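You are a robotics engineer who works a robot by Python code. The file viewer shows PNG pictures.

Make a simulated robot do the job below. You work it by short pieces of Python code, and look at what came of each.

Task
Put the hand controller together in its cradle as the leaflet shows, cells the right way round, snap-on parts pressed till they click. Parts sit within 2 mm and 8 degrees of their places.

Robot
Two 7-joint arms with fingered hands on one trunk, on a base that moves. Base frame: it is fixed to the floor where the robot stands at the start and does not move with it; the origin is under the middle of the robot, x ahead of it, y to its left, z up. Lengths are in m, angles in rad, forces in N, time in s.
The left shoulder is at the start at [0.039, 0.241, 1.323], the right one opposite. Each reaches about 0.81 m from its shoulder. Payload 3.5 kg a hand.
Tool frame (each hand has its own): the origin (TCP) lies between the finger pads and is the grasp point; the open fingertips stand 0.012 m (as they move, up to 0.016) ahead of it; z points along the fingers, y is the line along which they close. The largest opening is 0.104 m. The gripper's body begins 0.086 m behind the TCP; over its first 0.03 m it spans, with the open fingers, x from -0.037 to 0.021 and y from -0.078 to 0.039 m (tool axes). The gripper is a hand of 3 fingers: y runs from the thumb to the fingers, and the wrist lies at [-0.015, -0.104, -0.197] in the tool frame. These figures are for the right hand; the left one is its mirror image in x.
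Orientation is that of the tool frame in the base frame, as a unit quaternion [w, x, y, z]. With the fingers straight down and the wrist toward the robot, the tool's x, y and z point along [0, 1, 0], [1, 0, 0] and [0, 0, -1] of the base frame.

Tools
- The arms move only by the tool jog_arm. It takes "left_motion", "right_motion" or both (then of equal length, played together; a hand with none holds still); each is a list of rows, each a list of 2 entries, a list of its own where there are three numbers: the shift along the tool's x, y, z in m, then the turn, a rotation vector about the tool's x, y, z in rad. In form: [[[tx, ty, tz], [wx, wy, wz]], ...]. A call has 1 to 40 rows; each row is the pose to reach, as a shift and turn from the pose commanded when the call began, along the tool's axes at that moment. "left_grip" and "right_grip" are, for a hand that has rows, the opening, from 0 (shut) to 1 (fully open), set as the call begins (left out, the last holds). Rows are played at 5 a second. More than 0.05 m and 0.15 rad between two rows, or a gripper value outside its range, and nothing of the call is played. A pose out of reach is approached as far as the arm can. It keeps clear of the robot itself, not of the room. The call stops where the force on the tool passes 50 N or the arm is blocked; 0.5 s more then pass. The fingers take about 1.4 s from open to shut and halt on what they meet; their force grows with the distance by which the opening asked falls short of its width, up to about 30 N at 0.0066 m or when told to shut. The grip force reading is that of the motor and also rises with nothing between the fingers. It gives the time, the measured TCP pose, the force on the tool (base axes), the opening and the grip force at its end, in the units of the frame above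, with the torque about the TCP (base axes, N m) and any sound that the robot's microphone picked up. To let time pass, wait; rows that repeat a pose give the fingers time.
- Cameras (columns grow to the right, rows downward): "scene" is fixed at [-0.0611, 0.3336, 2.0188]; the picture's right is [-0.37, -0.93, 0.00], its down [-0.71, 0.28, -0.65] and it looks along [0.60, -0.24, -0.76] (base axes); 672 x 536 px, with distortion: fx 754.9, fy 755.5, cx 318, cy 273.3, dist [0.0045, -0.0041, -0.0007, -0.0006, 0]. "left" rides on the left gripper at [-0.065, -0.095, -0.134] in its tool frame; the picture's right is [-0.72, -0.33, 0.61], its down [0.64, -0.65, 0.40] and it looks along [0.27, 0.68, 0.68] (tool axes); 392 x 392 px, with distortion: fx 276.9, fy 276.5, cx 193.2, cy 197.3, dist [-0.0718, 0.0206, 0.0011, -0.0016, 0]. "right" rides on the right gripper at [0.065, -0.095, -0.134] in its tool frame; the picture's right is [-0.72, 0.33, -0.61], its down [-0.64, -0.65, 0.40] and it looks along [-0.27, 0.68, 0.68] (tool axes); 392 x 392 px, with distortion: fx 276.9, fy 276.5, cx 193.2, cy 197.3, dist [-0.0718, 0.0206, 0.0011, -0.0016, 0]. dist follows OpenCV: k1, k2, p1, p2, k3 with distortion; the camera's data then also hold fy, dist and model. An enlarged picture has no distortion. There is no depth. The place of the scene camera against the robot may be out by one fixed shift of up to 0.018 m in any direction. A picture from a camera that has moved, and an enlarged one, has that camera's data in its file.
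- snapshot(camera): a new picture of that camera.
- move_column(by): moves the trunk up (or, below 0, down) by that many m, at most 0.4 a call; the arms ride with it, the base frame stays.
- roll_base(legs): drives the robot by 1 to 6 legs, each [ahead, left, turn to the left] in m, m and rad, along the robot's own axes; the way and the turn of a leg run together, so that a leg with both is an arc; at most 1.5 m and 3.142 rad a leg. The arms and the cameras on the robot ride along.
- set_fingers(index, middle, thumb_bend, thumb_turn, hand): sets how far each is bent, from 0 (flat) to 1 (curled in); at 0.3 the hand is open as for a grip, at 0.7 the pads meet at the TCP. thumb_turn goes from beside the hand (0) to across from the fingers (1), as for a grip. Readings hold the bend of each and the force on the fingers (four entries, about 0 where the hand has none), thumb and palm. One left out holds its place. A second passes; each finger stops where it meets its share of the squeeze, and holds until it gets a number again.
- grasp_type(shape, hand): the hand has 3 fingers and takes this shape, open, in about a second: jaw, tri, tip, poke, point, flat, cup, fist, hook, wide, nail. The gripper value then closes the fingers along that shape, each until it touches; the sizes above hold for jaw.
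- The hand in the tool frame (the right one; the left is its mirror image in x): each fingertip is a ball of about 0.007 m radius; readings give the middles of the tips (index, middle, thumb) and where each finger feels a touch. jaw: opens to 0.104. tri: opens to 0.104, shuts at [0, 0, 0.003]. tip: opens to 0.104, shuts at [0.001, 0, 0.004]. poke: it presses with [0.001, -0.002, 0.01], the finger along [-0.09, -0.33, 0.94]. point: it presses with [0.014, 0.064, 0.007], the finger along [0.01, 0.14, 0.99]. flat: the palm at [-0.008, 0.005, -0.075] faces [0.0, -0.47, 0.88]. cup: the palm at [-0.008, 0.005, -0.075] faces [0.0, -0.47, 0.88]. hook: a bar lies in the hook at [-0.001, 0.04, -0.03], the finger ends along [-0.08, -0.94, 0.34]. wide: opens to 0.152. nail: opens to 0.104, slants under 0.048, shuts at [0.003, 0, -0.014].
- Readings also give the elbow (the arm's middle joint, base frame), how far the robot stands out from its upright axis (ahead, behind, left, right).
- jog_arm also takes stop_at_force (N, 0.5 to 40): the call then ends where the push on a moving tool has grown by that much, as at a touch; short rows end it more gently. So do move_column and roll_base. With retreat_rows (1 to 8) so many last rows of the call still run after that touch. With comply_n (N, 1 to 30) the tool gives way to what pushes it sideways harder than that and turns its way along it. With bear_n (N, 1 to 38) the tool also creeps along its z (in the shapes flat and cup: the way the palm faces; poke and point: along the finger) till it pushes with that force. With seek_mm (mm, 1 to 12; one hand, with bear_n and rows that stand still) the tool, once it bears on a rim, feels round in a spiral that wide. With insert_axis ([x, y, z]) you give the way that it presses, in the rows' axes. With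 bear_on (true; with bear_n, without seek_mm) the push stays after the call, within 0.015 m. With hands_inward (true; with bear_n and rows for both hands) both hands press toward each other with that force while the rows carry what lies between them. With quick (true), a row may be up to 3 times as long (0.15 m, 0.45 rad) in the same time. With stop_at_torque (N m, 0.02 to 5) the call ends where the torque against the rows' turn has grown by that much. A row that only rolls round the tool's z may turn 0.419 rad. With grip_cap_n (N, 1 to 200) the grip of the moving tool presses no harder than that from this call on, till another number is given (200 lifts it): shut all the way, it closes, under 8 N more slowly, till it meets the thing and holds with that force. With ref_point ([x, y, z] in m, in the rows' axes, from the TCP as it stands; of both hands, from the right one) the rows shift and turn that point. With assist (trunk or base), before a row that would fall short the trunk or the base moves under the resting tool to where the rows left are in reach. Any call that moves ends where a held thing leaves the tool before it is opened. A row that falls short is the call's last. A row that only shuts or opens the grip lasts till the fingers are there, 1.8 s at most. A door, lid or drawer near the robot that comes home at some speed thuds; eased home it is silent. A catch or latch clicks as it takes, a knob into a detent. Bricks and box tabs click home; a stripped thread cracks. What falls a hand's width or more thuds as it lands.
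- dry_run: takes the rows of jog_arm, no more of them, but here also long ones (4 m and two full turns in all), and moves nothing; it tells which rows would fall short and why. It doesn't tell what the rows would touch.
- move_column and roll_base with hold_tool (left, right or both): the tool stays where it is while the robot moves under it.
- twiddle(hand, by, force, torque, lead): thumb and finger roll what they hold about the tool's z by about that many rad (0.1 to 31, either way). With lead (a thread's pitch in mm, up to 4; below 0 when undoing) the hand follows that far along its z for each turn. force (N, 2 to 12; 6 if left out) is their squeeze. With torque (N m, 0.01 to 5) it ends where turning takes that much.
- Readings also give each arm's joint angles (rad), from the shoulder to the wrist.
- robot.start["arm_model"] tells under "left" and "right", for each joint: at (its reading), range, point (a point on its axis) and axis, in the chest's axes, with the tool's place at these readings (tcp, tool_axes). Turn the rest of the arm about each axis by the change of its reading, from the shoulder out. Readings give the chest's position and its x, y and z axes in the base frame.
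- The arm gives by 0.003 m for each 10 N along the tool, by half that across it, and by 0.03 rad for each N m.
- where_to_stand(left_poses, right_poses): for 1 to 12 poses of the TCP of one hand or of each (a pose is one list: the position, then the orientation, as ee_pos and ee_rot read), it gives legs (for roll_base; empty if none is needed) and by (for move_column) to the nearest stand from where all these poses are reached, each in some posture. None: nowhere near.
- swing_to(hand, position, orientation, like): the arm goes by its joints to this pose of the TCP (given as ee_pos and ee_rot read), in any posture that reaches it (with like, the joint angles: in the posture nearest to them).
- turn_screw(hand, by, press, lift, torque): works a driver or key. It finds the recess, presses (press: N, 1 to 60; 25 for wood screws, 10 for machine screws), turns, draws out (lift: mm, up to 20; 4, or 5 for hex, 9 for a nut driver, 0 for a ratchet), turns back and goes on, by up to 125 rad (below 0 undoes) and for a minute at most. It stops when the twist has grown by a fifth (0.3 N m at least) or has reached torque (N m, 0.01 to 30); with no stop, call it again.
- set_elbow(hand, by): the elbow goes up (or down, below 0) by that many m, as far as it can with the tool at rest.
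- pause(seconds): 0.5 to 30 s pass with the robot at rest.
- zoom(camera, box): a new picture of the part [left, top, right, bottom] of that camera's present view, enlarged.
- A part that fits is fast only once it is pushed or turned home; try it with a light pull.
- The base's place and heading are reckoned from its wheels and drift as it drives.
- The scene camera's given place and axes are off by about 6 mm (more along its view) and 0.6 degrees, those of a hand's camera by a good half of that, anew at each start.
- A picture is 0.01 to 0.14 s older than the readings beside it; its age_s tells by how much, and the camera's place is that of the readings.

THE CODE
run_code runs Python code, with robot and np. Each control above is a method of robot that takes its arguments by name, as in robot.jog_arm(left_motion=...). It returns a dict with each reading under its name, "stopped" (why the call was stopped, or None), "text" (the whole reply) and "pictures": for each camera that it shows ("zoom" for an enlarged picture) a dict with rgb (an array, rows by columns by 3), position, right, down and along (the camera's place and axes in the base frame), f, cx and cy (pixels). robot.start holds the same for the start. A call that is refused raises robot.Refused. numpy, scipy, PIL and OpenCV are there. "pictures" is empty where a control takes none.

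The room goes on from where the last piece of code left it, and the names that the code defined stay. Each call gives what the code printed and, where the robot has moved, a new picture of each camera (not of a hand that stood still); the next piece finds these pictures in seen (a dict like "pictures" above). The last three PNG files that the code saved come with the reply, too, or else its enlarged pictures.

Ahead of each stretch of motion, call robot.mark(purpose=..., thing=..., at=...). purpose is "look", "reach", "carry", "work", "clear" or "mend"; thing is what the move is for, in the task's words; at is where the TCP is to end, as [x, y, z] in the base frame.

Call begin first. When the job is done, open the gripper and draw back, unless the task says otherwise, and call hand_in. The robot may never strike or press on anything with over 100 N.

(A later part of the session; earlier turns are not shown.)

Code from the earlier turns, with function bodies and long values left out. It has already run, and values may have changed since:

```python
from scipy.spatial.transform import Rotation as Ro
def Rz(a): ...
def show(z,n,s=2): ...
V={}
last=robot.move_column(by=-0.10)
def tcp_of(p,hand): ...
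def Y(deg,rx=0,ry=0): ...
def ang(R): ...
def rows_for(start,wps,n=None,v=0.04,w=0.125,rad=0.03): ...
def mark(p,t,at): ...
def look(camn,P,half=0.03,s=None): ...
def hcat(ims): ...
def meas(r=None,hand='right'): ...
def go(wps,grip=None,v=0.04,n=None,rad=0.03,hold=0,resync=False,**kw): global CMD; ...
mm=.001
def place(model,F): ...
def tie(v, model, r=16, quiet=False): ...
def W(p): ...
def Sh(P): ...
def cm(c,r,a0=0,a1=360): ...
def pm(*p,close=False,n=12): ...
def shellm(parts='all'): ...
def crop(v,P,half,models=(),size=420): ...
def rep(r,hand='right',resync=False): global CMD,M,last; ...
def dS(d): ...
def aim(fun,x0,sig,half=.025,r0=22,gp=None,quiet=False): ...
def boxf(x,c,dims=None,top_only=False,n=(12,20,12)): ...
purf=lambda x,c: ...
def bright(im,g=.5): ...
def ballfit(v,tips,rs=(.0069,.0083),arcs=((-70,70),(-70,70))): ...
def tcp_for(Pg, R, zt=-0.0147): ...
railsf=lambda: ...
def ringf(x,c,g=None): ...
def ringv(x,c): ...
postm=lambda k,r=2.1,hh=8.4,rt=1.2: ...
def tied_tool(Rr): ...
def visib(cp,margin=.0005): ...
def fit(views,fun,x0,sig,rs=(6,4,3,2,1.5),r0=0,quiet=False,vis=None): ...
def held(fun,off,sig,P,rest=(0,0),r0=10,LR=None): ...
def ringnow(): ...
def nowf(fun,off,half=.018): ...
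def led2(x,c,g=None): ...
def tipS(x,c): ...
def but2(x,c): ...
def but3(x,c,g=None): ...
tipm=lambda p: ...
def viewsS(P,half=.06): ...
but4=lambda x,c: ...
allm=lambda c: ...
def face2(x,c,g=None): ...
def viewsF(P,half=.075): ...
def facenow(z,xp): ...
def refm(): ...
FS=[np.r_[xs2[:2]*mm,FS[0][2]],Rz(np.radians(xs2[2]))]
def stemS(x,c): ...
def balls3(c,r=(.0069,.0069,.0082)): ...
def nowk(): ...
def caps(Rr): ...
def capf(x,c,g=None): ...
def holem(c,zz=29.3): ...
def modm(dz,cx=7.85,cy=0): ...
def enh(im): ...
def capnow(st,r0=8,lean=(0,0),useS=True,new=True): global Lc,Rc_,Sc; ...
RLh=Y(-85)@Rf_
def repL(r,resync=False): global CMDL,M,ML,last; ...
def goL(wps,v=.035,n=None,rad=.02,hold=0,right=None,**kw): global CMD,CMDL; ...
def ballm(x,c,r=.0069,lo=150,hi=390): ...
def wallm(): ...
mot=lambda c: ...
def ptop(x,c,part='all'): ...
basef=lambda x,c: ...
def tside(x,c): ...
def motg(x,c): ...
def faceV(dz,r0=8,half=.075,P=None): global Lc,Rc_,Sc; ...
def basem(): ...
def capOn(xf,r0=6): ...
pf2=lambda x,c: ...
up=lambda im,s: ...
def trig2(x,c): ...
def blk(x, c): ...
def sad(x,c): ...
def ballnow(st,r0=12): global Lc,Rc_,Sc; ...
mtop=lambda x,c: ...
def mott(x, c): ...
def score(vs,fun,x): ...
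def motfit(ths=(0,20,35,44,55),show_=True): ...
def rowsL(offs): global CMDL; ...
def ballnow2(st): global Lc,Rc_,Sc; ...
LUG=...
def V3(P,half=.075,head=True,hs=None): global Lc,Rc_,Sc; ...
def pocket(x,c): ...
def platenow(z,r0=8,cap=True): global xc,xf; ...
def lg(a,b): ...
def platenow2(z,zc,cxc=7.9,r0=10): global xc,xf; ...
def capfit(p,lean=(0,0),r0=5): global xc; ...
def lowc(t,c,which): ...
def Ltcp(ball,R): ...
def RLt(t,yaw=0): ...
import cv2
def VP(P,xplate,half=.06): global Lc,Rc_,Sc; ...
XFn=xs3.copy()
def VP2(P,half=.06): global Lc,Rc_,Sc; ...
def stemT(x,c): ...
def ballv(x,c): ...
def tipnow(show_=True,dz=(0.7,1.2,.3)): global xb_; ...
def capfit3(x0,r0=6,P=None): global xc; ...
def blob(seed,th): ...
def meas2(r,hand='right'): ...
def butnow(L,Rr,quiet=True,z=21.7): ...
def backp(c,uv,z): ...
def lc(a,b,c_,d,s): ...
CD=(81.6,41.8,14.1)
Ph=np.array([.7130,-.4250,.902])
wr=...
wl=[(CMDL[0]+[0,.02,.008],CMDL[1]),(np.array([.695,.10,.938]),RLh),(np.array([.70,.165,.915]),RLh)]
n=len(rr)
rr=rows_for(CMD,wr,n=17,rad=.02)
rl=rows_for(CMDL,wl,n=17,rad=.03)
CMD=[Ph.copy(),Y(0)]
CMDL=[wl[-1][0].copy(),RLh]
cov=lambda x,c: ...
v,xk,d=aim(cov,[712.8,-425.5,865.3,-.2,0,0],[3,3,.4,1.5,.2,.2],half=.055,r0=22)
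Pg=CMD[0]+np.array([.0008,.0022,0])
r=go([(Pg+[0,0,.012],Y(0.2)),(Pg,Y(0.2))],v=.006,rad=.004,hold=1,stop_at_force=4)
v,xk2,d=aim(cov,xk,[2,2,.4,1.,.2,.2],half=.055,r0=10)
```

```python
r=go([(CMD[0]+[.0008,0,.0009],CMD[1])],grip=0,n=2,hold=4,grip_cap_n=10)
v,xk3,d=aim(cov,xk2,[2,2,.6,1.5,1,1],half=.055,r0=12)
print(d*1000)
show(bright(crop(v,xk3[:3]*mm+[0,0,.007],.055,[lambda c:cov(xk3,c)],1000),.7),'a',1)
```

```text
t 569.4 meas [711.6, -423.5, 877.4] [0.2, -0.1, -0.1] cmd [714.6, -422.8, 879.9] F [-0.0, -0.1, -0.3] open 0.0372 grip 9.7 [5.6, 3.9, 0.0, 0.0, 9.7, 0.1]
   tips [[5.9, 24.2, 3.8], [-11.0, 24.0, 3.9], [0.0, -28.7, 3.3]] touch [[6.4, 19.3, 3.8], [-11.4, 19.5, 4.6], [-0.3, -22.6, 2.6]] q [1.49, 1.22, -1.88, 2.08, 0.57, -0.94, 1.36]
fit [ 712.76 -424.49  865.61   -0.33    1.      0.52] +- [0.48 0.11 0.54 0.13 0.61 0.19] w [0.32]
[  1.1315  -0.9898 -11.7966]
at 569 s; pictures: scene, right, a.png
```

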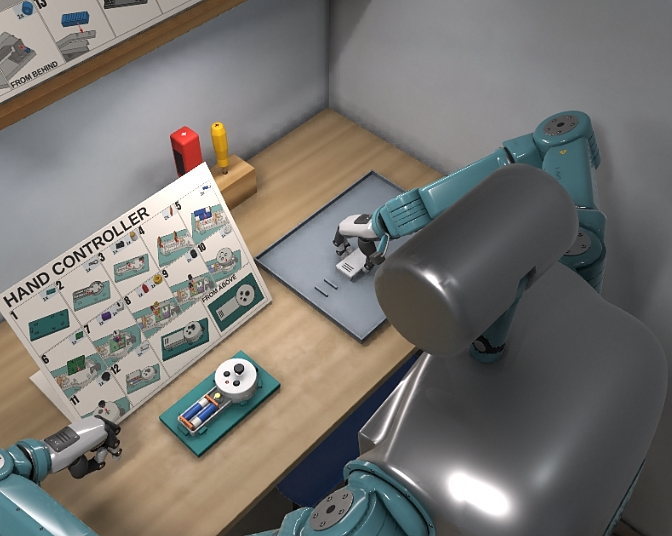

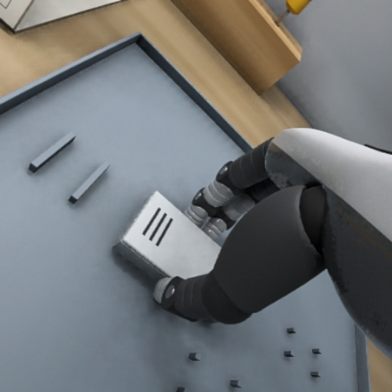

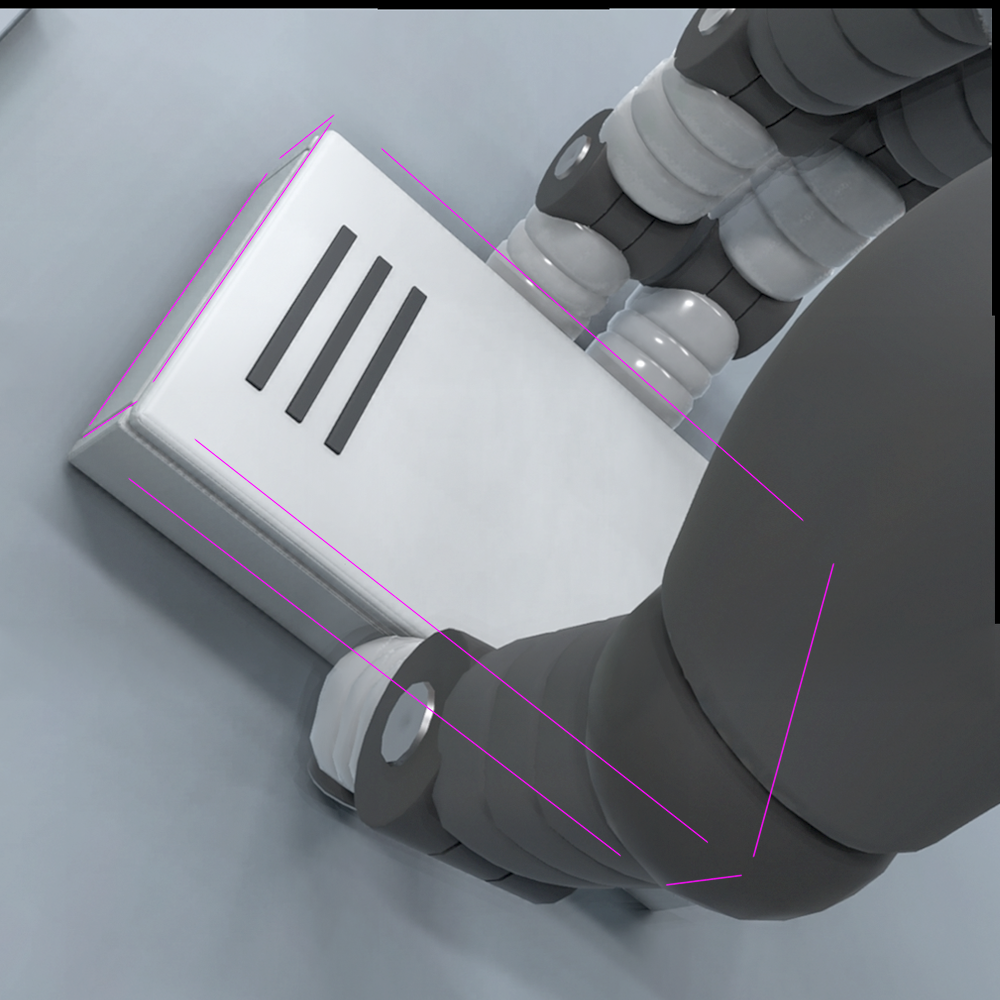

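```python
xk3=fit([v],cov,np.r_[710.5,-424.7,865.4,0.2,0,0],[2,2,.6,1.5,1,1],r0=10,vis=visib(caps(v)))
inh=M[1].T@(xk3[:3]*mm-M[0]);print('in hand',inh*1000)
Pt=W((-80,-.3,35))-Y(0.3)@inh;print(Pt)
mark('carry','battery cover',Pt-[0,.002,.0245])
wr=[(CMD[0]+[0,0,.03],Y(0.2)),(np.array([.70,-.34,.95]),Y(0.2)),(np.array([.68,-.12,.955]),Y(0.3)),(np.array([Pt[0],Pt[1]-.005,.95]),Y(.3)),(Pt,Y(0.3))]
rr=rows_for(CMD,wr,v=.03,rad=.02);print(len(rr),robot.dry_run(right_motion=rr)['text'][:200])
show(bright(crop(v,xk3[:3]*mm+[0,0,.007],.055,[lambda c:cov(xk3,c)],1000),.7),'a',1)
```

```text
fit [ 710.24 -424.53  865.38   -0.22    0.33    0.6 ] +- [0.3  0.09 0.39 0.11 0.31 0.23] w [0.27]
in hand [-0.9988 -1.4142 12.0271]
[0.6749 0.0127 0.9206]
19 every row is in reach
right fingertips at the last pose, as now bent (base frame): [[0.629, 0.306, 0.916], [0.636, 0.29, 0.916], [0.583, 0.278, 0.917]]
at 569 s; pictures: scene, a.png
```

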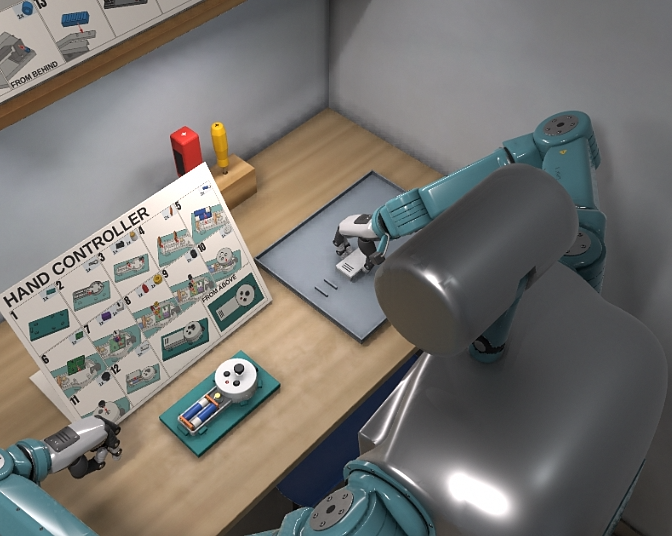

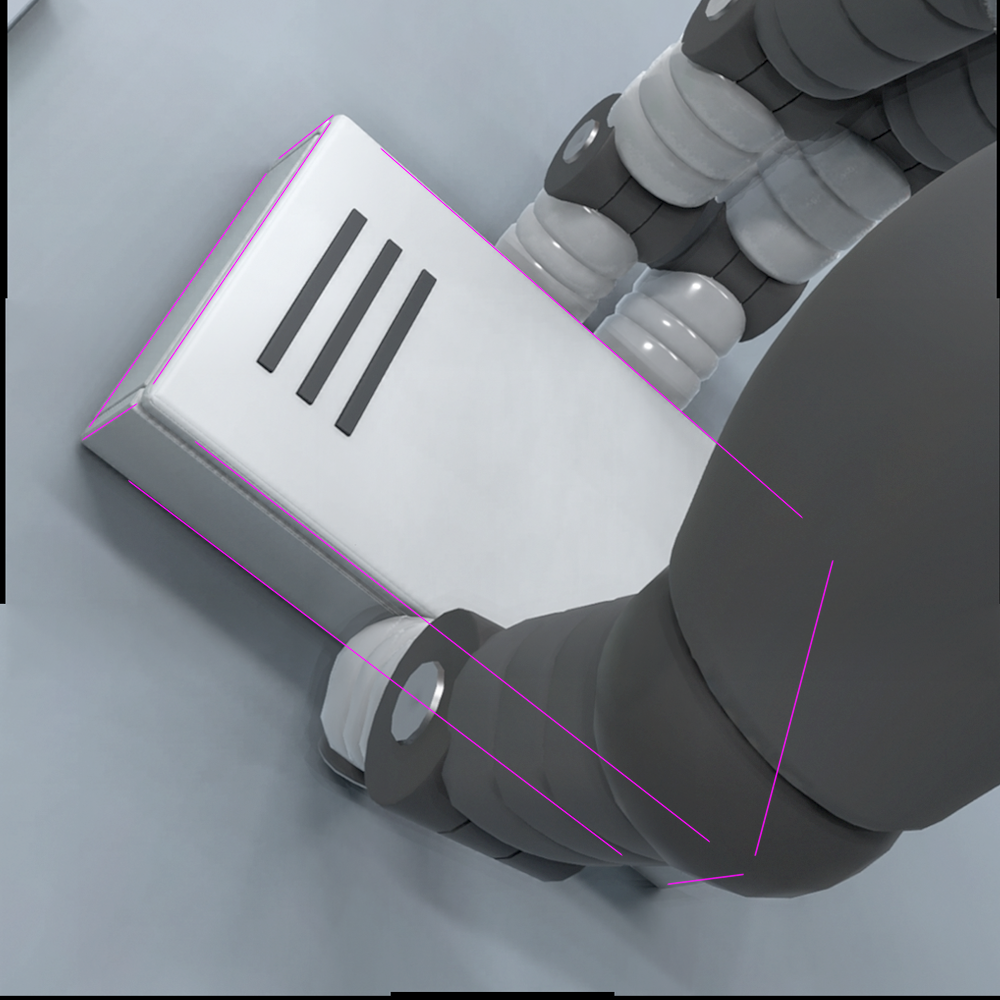

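```python
S30=look('scene',W((-50,0,10)),.1,6);S30['d']=np.zeros(6);tie(S30,shellm('walls')+LUG,5)
L30=look('left',W((-85,0,15)),.05,6)
V['S30']=S30;V['L30']=L30
r=go(wr,n=22,rad=.02,hold=1)
Rr=look('right',W((-90,0,25)),.07,5);L=look('left',W((-90,0,25)),.05,6)
show(hcat([cv2.resize(bright(Rr['rgb'],.8),None,fx=950/Rr['rgb'].shape[1],fy=950/Rr['rgb'].shape[1]),cv2.resize(bright(L['rgb'],.8),None,fx=950/L['rgb'].shape[1],fy=950/L['rgb'].shape[1])]),'a',1)
show(crop(S30,W((-50,0,10)),.09,[shellm('walls')+LUG],1200),'b',1)
```

```text
tie scene [ 0. -1.] q 0.75 d [-0.3  0.1 -0.3 -0.1  0.   0.2] rms 0.45
t 574.3 meas [673.7, 11.6, 919.3] [0.2, -0.0, -0.1] cmd [674.9, 12.7, 920.6] F [0.3, 0.1, -0.9] open 0.0372 grip 9.8 [5.6, 3.8, 0.0, 0.1, 9.4, 0.0]
   tips [[5.3, 21.9, 3.3], [-11.0, 24.0, 3.9], [0.0, -28.7, 3.3]] touch [[6.2, 18.7, 2.6], [-11.4, 19.2, 4.5], [0.0, -23.1, 2.9]] q [1.4, -0.15, -1.63, 1.43, 0.66, -1.6, 1.7]
at 574 s; pictures: scene, right, a.png, b.png
```

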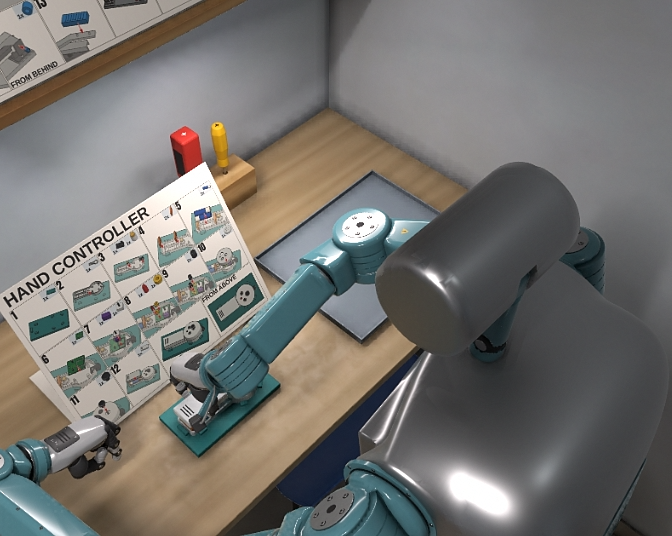

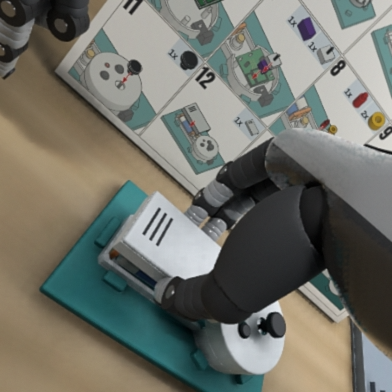

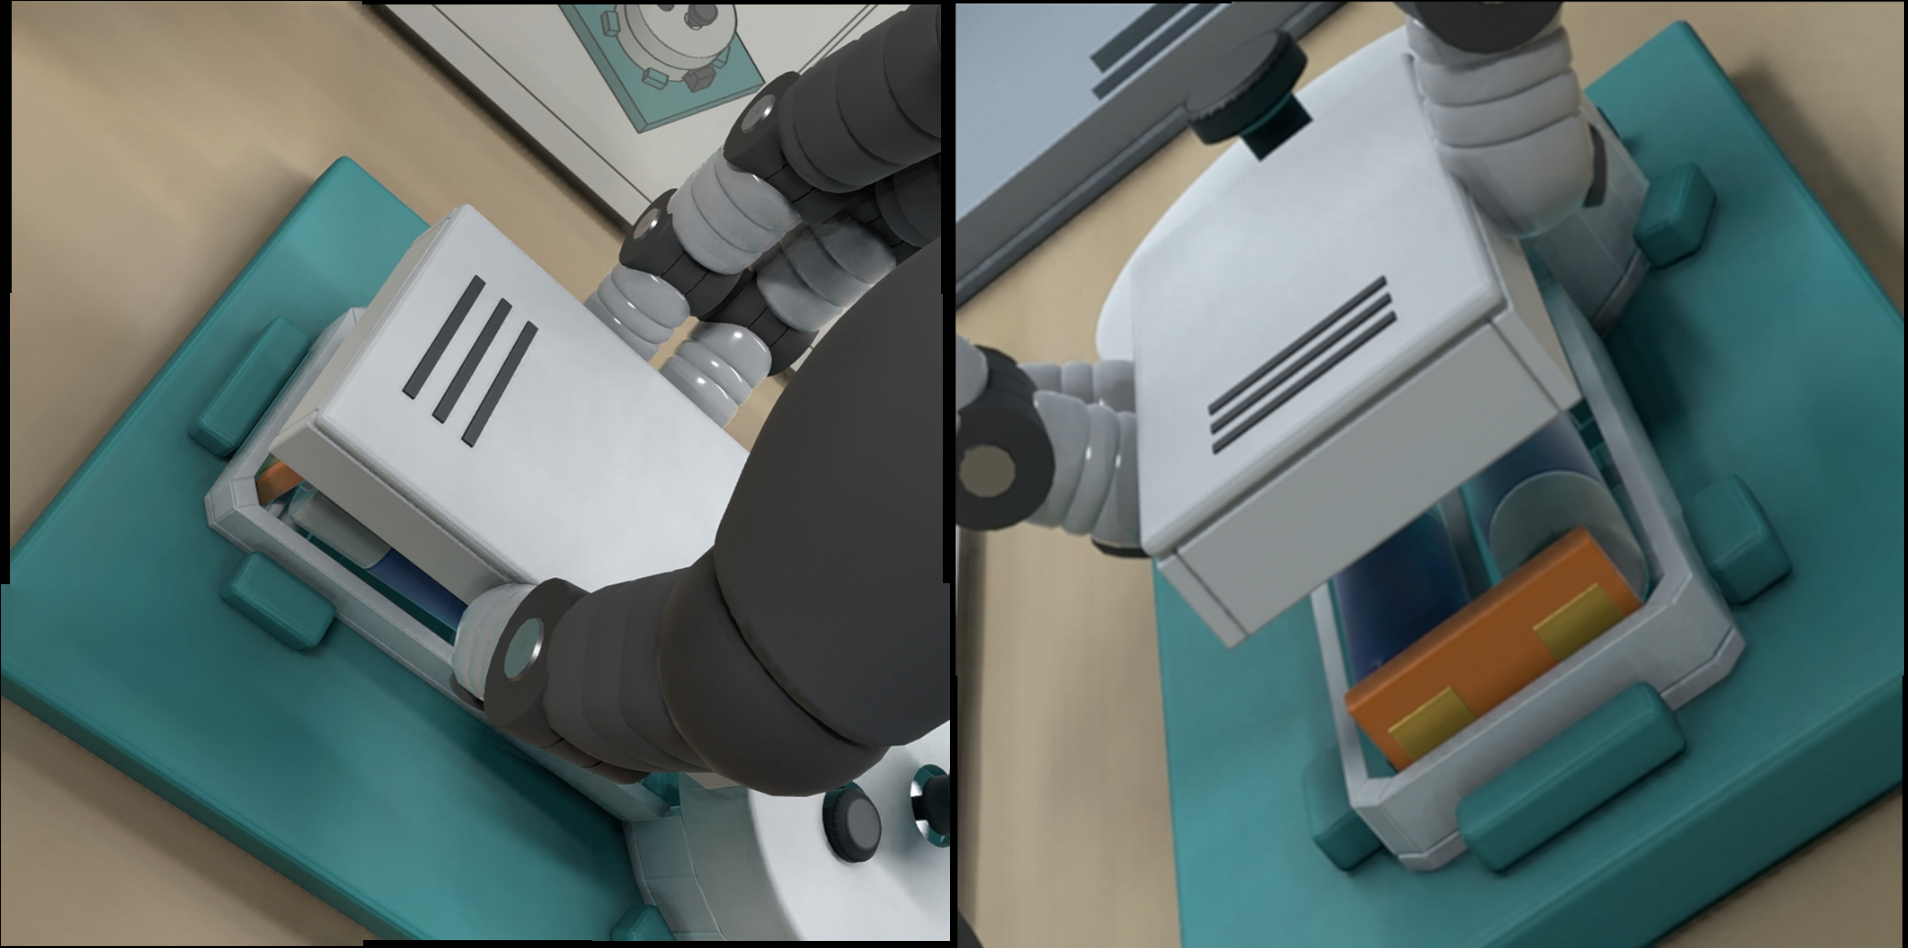

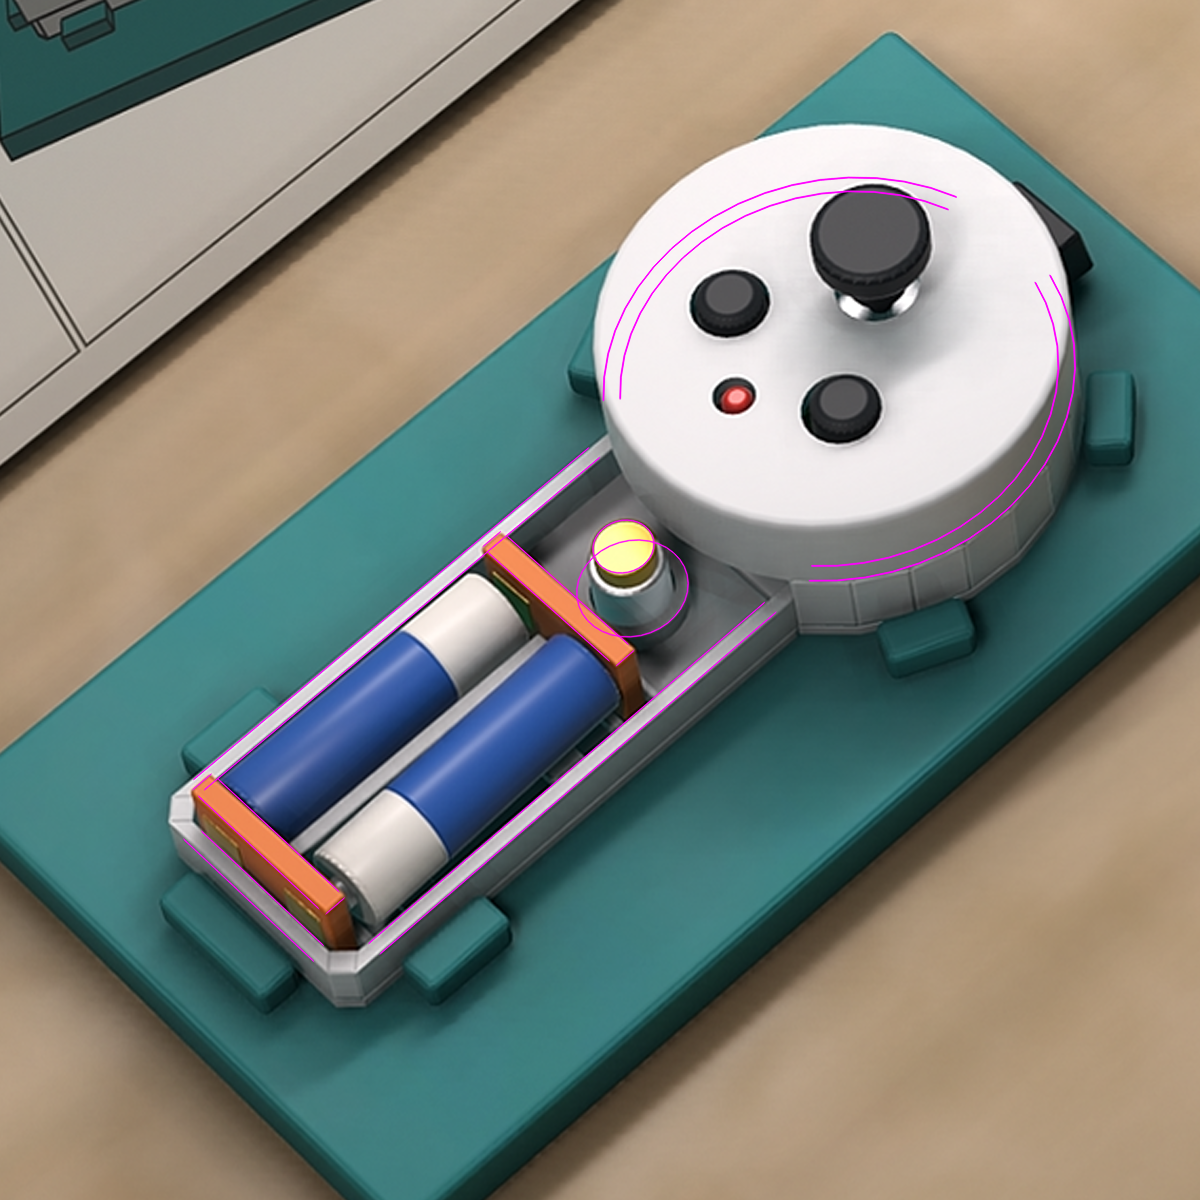

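```python
print(len(LUG),[ (Sh(l[0]).round(1).tolist(),Sh(l[-1]).round(1).tolist()) for l in LUG])
def tailm(far=True):
    o=[]
    for w in [-18.5,-21]: o+=pm((-113,w+.2,10.4),(-80,w+.1,10.4),n=30)
    if far:
        for w in [18.5,21]: o+=pm((-113,w+.2,10.4),(-90,w+.15,10.4),n=25)
    o+=pm((-118.8,-16,10.4),(-118.8,16 if far else 5,10.4),n=26)+pm((-116.15,-15,10.4),(-116.15,15 if far else -8,10.4),n=20)
    return place(o,FS)
def nearface(c):
    return [l for l in face2(XFn,c)]
def VC(showit=True):
    global Lc,Rc_,Sc
    Rr=look('right',W((-65,-5,20)),.095,5);T,R=tcp_of(Rr,'right');Rr['d']=np.r_[M[0]-T,0,0,0]
    L=look('left',W((-90,0,22)),.05,6);T,R=tcp_of(L,'left');L['d']=np.r_[meas(last,'left')[0]-T,0,0,0]+np.array([-1.5,0,-.5,0,1,-1])*mm
    S=look('scene',W((-80,0,20)),.07,6);S['d']=S30['d'].copy()
    Lc,Rc_,Sc=L,Rr,S;return L,Rr,S
L,Rr,S=VC()
tie(L,tailm(),22);tie(L,tailm(),4)
mR=tailm(False)+place([cm((-.6,0,15.1),35.9,-150,-95)],FS)
tie(Rr,mR,14);tie(Rr,mR,4)
x0=np.r_[(M[0]+M[1]@inh)*1000,0,0,0]
xk=fit([L,Rr],cov,x0,[2,2,2,2,3,3],r0=14,vis=visib(caps(Rr)))
print('cover',Sh(xk[:3]*mm).round(2),'in hand',(M[1].T@(xk[:3]*mm-M[0])*1000).round(1))
show(hcat([bright(crop(L,W((-95,0,24)),.045,[lambda c:cov(xk,c),tailm()],950),.7),bright(crop(Rr,W((-70,-5,22)),.08,[lambda c:cov(xk,c),mR,lambda c:face2(XFn,c)],950),.7)]),'a',1)
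show(crop(S,W((-85,0,24)),.06,[lambda c:cov(xk,c),tailm()],950),'b',1)
```

```text
9 [([-55.3, 15.0, 19.2], [-58.7, 14.9, 19.2]), ([-58.9, 13.5, 19.2], [-58.9, -13.4, 19.2]), ([-58.7, -14.8, 19.2], [-55.3, -14.8, 19.2]), ([-55.1, -13.4, 19.2], [-55.1, 13.5, 19.2]), ([-111.4, 15.2, 19.2], [-114.8, 15.2, 19.2]), ([-115.0, 13.8, 19.2], [-115.0, -13.2, 19.2]), ([-114.8, -14.6, 19.2], [-111.4, -14.6, 19.2]), ([-111.2, -13.2, 19.2], [-111.2, 13.8, 19.2]), ([-39.6, 0.1, 18.3], [-39.6, 0.1, 18.3])]
tie left [-1. -3.] q 0.89 d [-1.7  0.3 -0.6  0.7  1.  -1.4] rms 0.49
tie left [0. 0.] q 0.88 d [-1.7  0.3 -0.6  0.8  0.9 -1.4] rms 0.49
tie right [ 7. -1.] q 0.83 d [ 0.7  0.6 -0.4  0.2 -0.2  0.5] rms 0.64
tie right [0. 1.] q 0.86 d [ 0.7  0.6 -0.4  0.2 -0.2  0.6] rms 0.66
fit [671.05  11.35 907.78  -0.37  -0.02   0.98] +- [0.09 0.04 0.07 0.1  0.19 0.09] w [0.4, 0.24]
cover [-79.68  -2.71  34.18] in hand [-0.2 -2.7 11.5]
at 574 s; pictures: a.png, b.png
```

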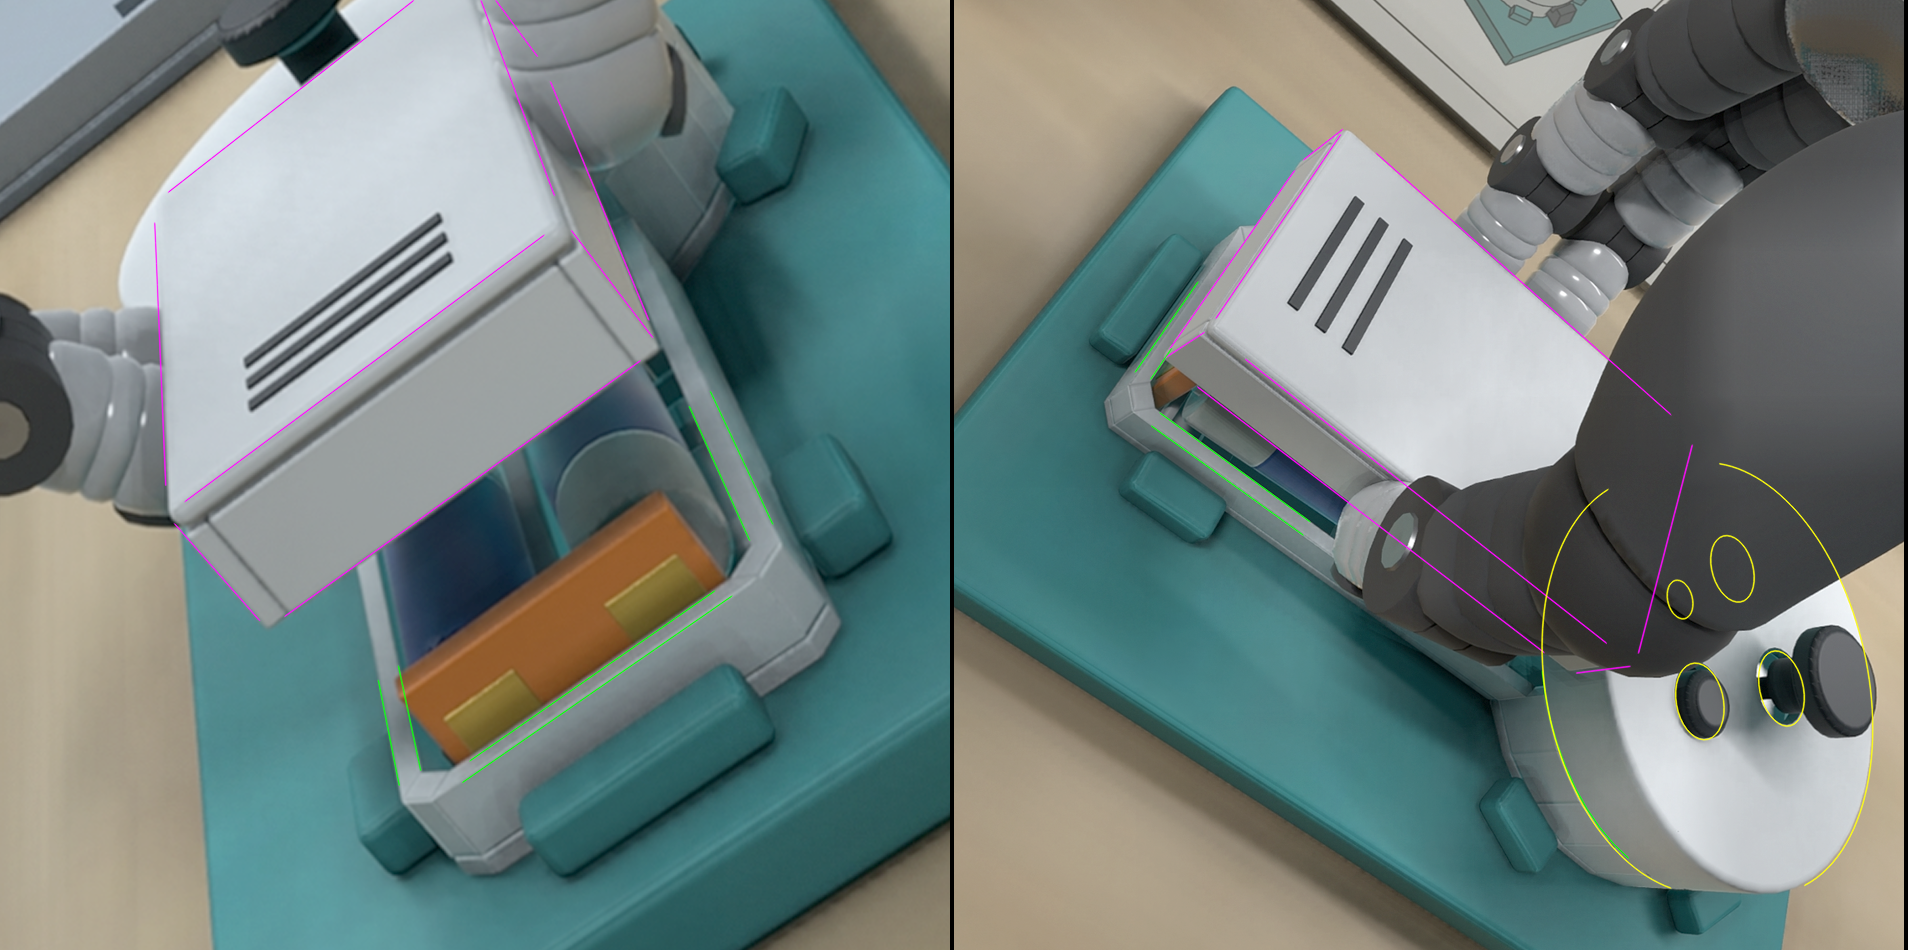

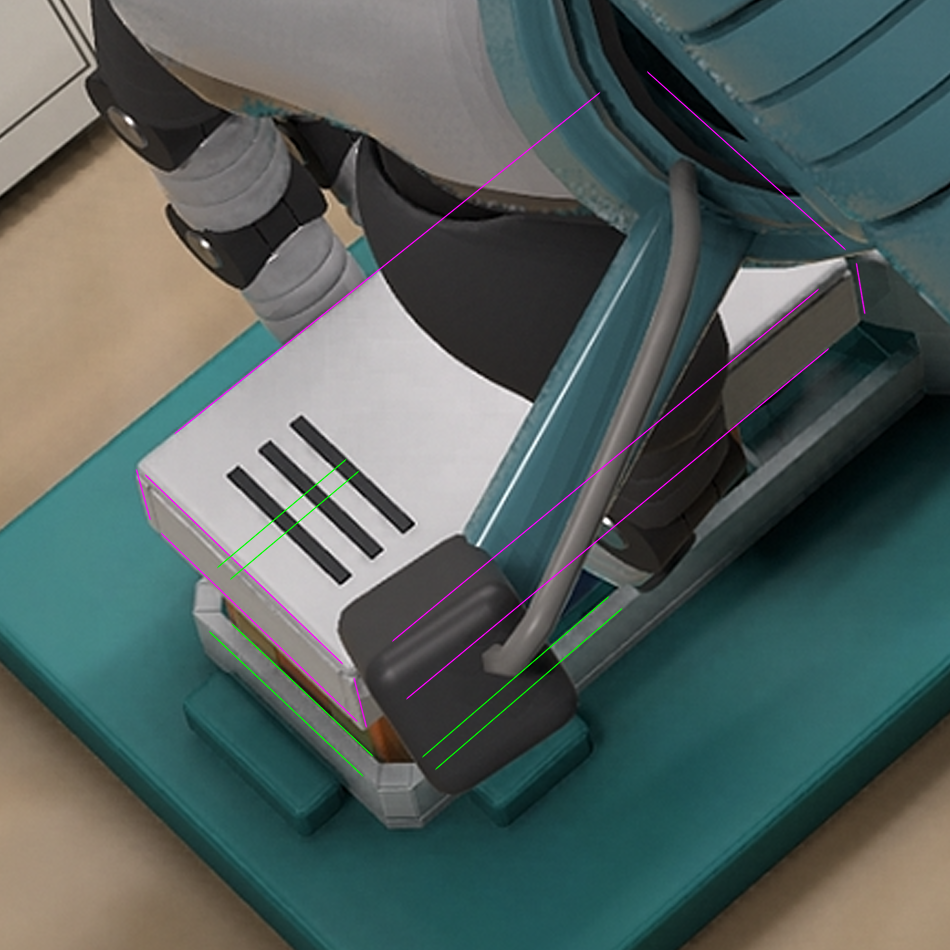

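```python
GC=np.array([82,42,14,-33.5,5,2,11,14.3])  # L,W,H, first vent centre, pitch, width, half length, z
def cov2(x,c,g=None):
    a,b,hh,v0,vp,vw,vl,vz=GC if g is None else g
    R=Rz(np.radians(x[3]-90))@Ro.from_rotvec(np.radians([x[4],x[5],0])).as_matrix();P=np.array(x[:3])*mm
    q=R.T@(np.array(c['position'])-P)*1000;o=[]
    # sharp lower edges
    o+=pm((-a/2,-b/2+2,0),(-a/2,b/2-2,0),n=26)+pm((-a/2+1,-b/2,0),(a/2-1,-b/2,0),n=40)
    rr_=.8
    # rounded far top edge as a silhouette
    d=np.array([b/2-rr_-q[1],hh-rr_-q[2]]);d/=np.linalg.norm(d);nn=np.array([-d[1],d[0]]);nn*=np.sign(nn[0]+nn[1])
    o+=pm((-a/2+2,b/2-rr_+rr_*nn[0],hh-rr_+rr_*nn[1]),(a/2-2,b/2-rr_+rr_*nn[0],hh-rr_+rr_*nn[1]),n=40)
    for i in range(3):
        xc_=v0+i*vp
        for s in (-1,1):
            o+=pm((xc_+s*vw/2,-vl+.3,vz-(.3 if s<0 else 0)),(xc_+s*vw/2,vl-.3,vz-(.3 if s<0 else 0)),n=8)
            o+=pm((xc_-vw/2,s*vl,vz-(.3 if s<0 else 0)),(xc_+vw/2,s*vl,vz-(.3 if s<0 else 0)),n=4)
    e=.2
    o+=pm((-a/2+e,b/2-e,.5),(-a/2+e,b/2-e,hh-2),n=10)+pm((a/2-e,-b/2+e,.5),(a/2-e,-b/2+e,hh-2),n=10)
    return place(o,(P,R))
vis=visib(caps(Rr))
xg=fit([L,Rr,S],lambda x,c:cov2(x[:6],c,x[6:]),np.r_[xk,GC],[1,1,1,1,1,1,.5,.3,.3,1.5,.3,.3,1,.3],rs=(7,5,4,3,2,1.5),vis=vis)
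GC=xg[6:].copy();xk=xg[:6]
print('cover',Sh(xk[:3]*mm).round(2),'in hand',(M[1].T@(xk[:3]*mm-M[0])*1000).round(1))
show(hcat([bright(crop(L,W((-100,0,36)),.032,[lambda c:cov2(xk,c)],950),.7),bright(crop(Rr,W((-85,-5,40)),.055,[lambda c:cov2(xk,c)],950),.7)]),'a',1)
show(crop(S,W((-80,0,40)),.05,[lambda c:cov2(xk,c)],950),'b',1)
```

```text
fit [671.43  11.58 907.64  -0.47  -0.25   1.06  81.46  42.2   13.75 -32.6
   5.02   1.91  11.32  14.12] +- [0.11 0.09 0.17 0.14 0.28 0.23 0.17 0.12 0.17 0.13 0.04 0.06 0.08 0.09] w [0.36, 0.55, 0.49]
cover [-79.91  -2.33  34.04] in hand [ 0.1 -2.3 11.6]
at 574 s; pictures: a.png, b.png
```

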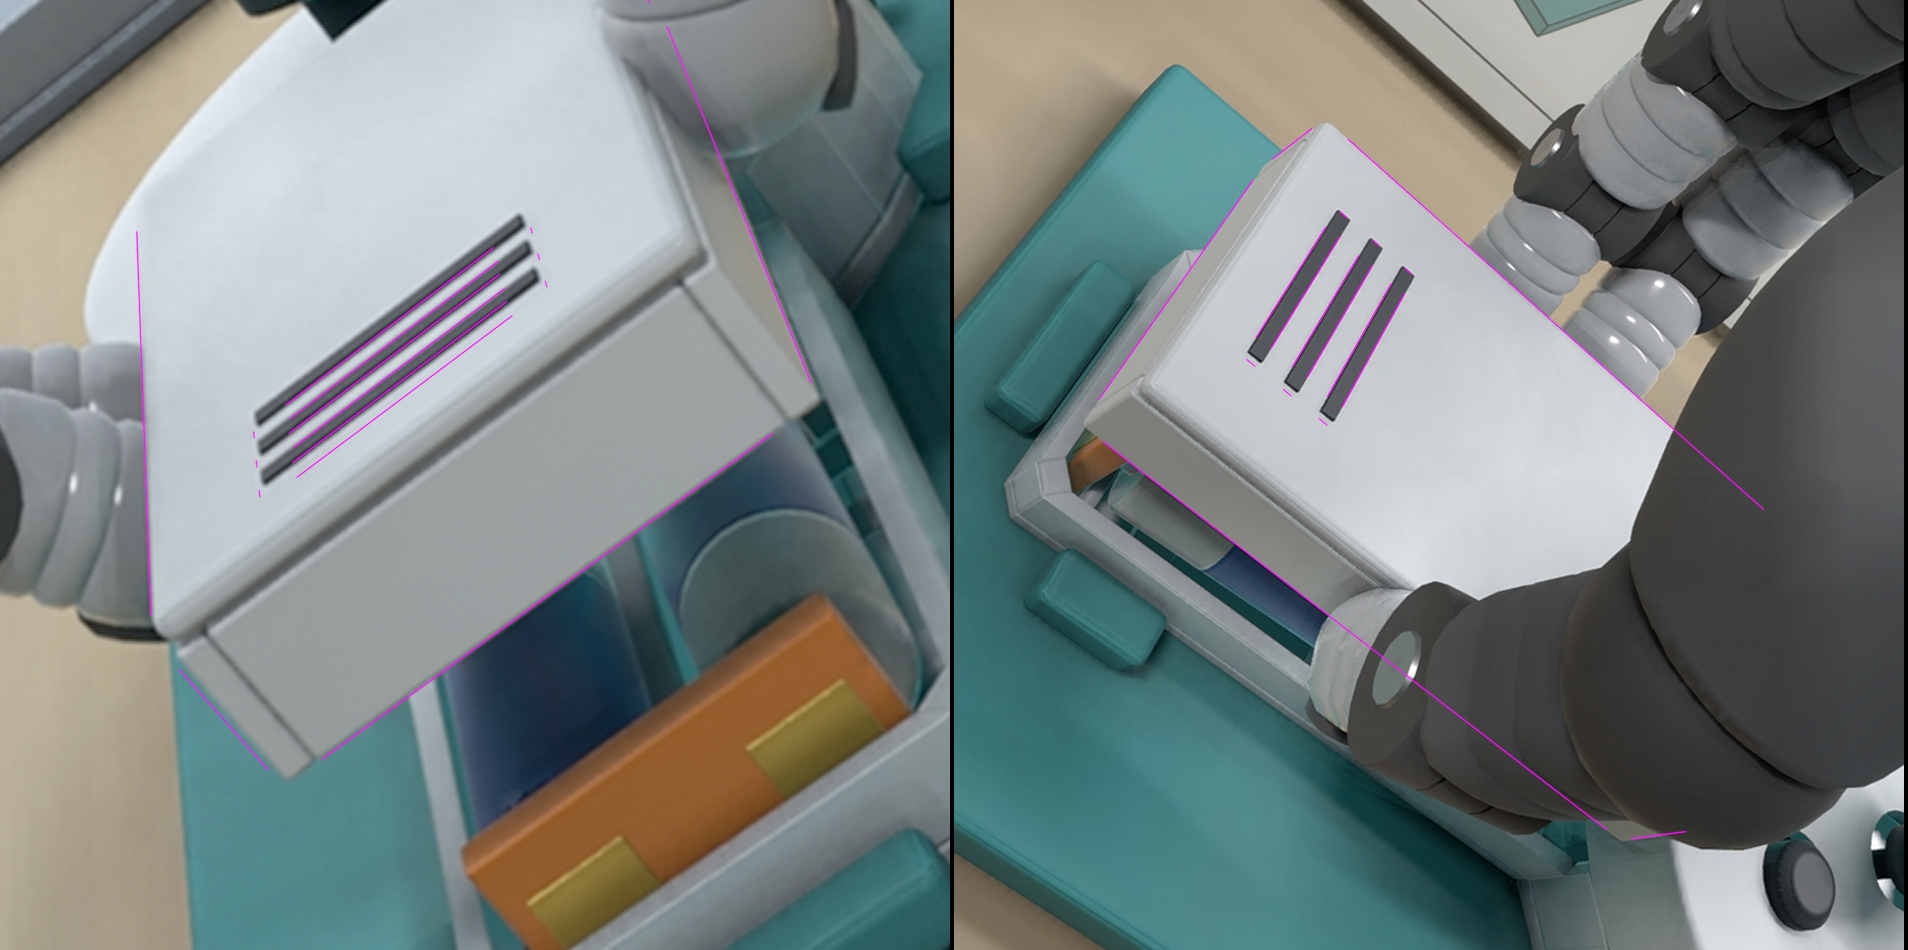

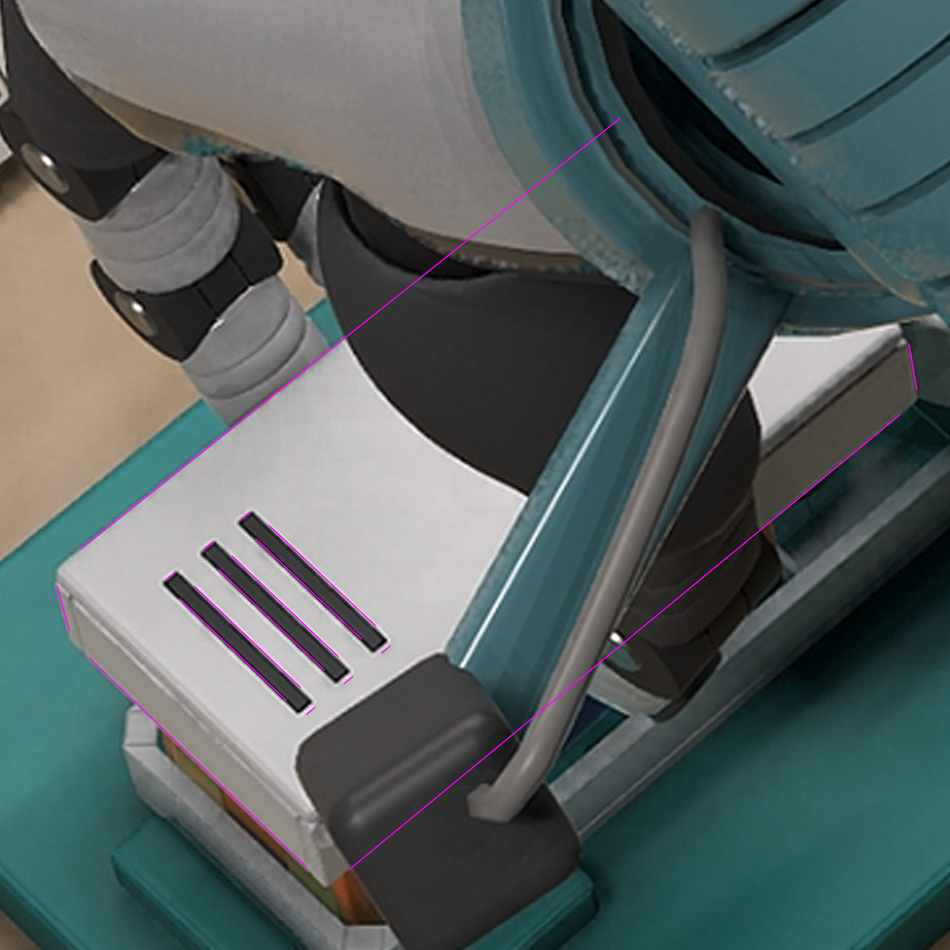

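```python
g0=np.array([81.6,42,14.9,-33.2,5,2,11,15.2])
xg=fit([L,Rr,S],lambda x,c:cov2(x[:6],c,x[6:]),np.r_[xk,g0],[1,1,1,1,1,1,.5,.3,.5,1.5,.1,.2,.3,.5],rs=(5,4,3,2,1.5),vis=vis)
GC=xg[6:].copy();xk=xg[:6]
print('cover',Sh(xk[:3]*mm).round(2),'in hand',(M[1].T@(xk[:3]*mm-M[0])*1000).round(1))
show(hcat([bright(crop(L,W((-100,0,36)),.032,[lambda c:cov2(xk,c)],950),.7),bright(crop(Rr,W((-85,-5,40)),.055,[lambda c:cov2(xk,c)],950),.7)]),'a',1)
show(crop(S,W((-80,0,40)),.05,[lambda c:cov2(xk,c)],950),'b',1)
```

```text
fit [671.18  11.64 907.81  -0.5   -0.06   0.95  81.42  41.82  14.09 -32.75
   4.99   1.93  10.94  14.87] +- [0.11 0.09 0.16 0.14 0.23 0.22 0.17 0.08 0.14 0.12 0.03 0.05 0.05 0.08] w [0.6, 0.62, 0.49]
cover [-79.96  -2.59  34.21] in hand [ 0.1 -2.6 11.4]
at 574 s; pictures: a.png, b.png
```

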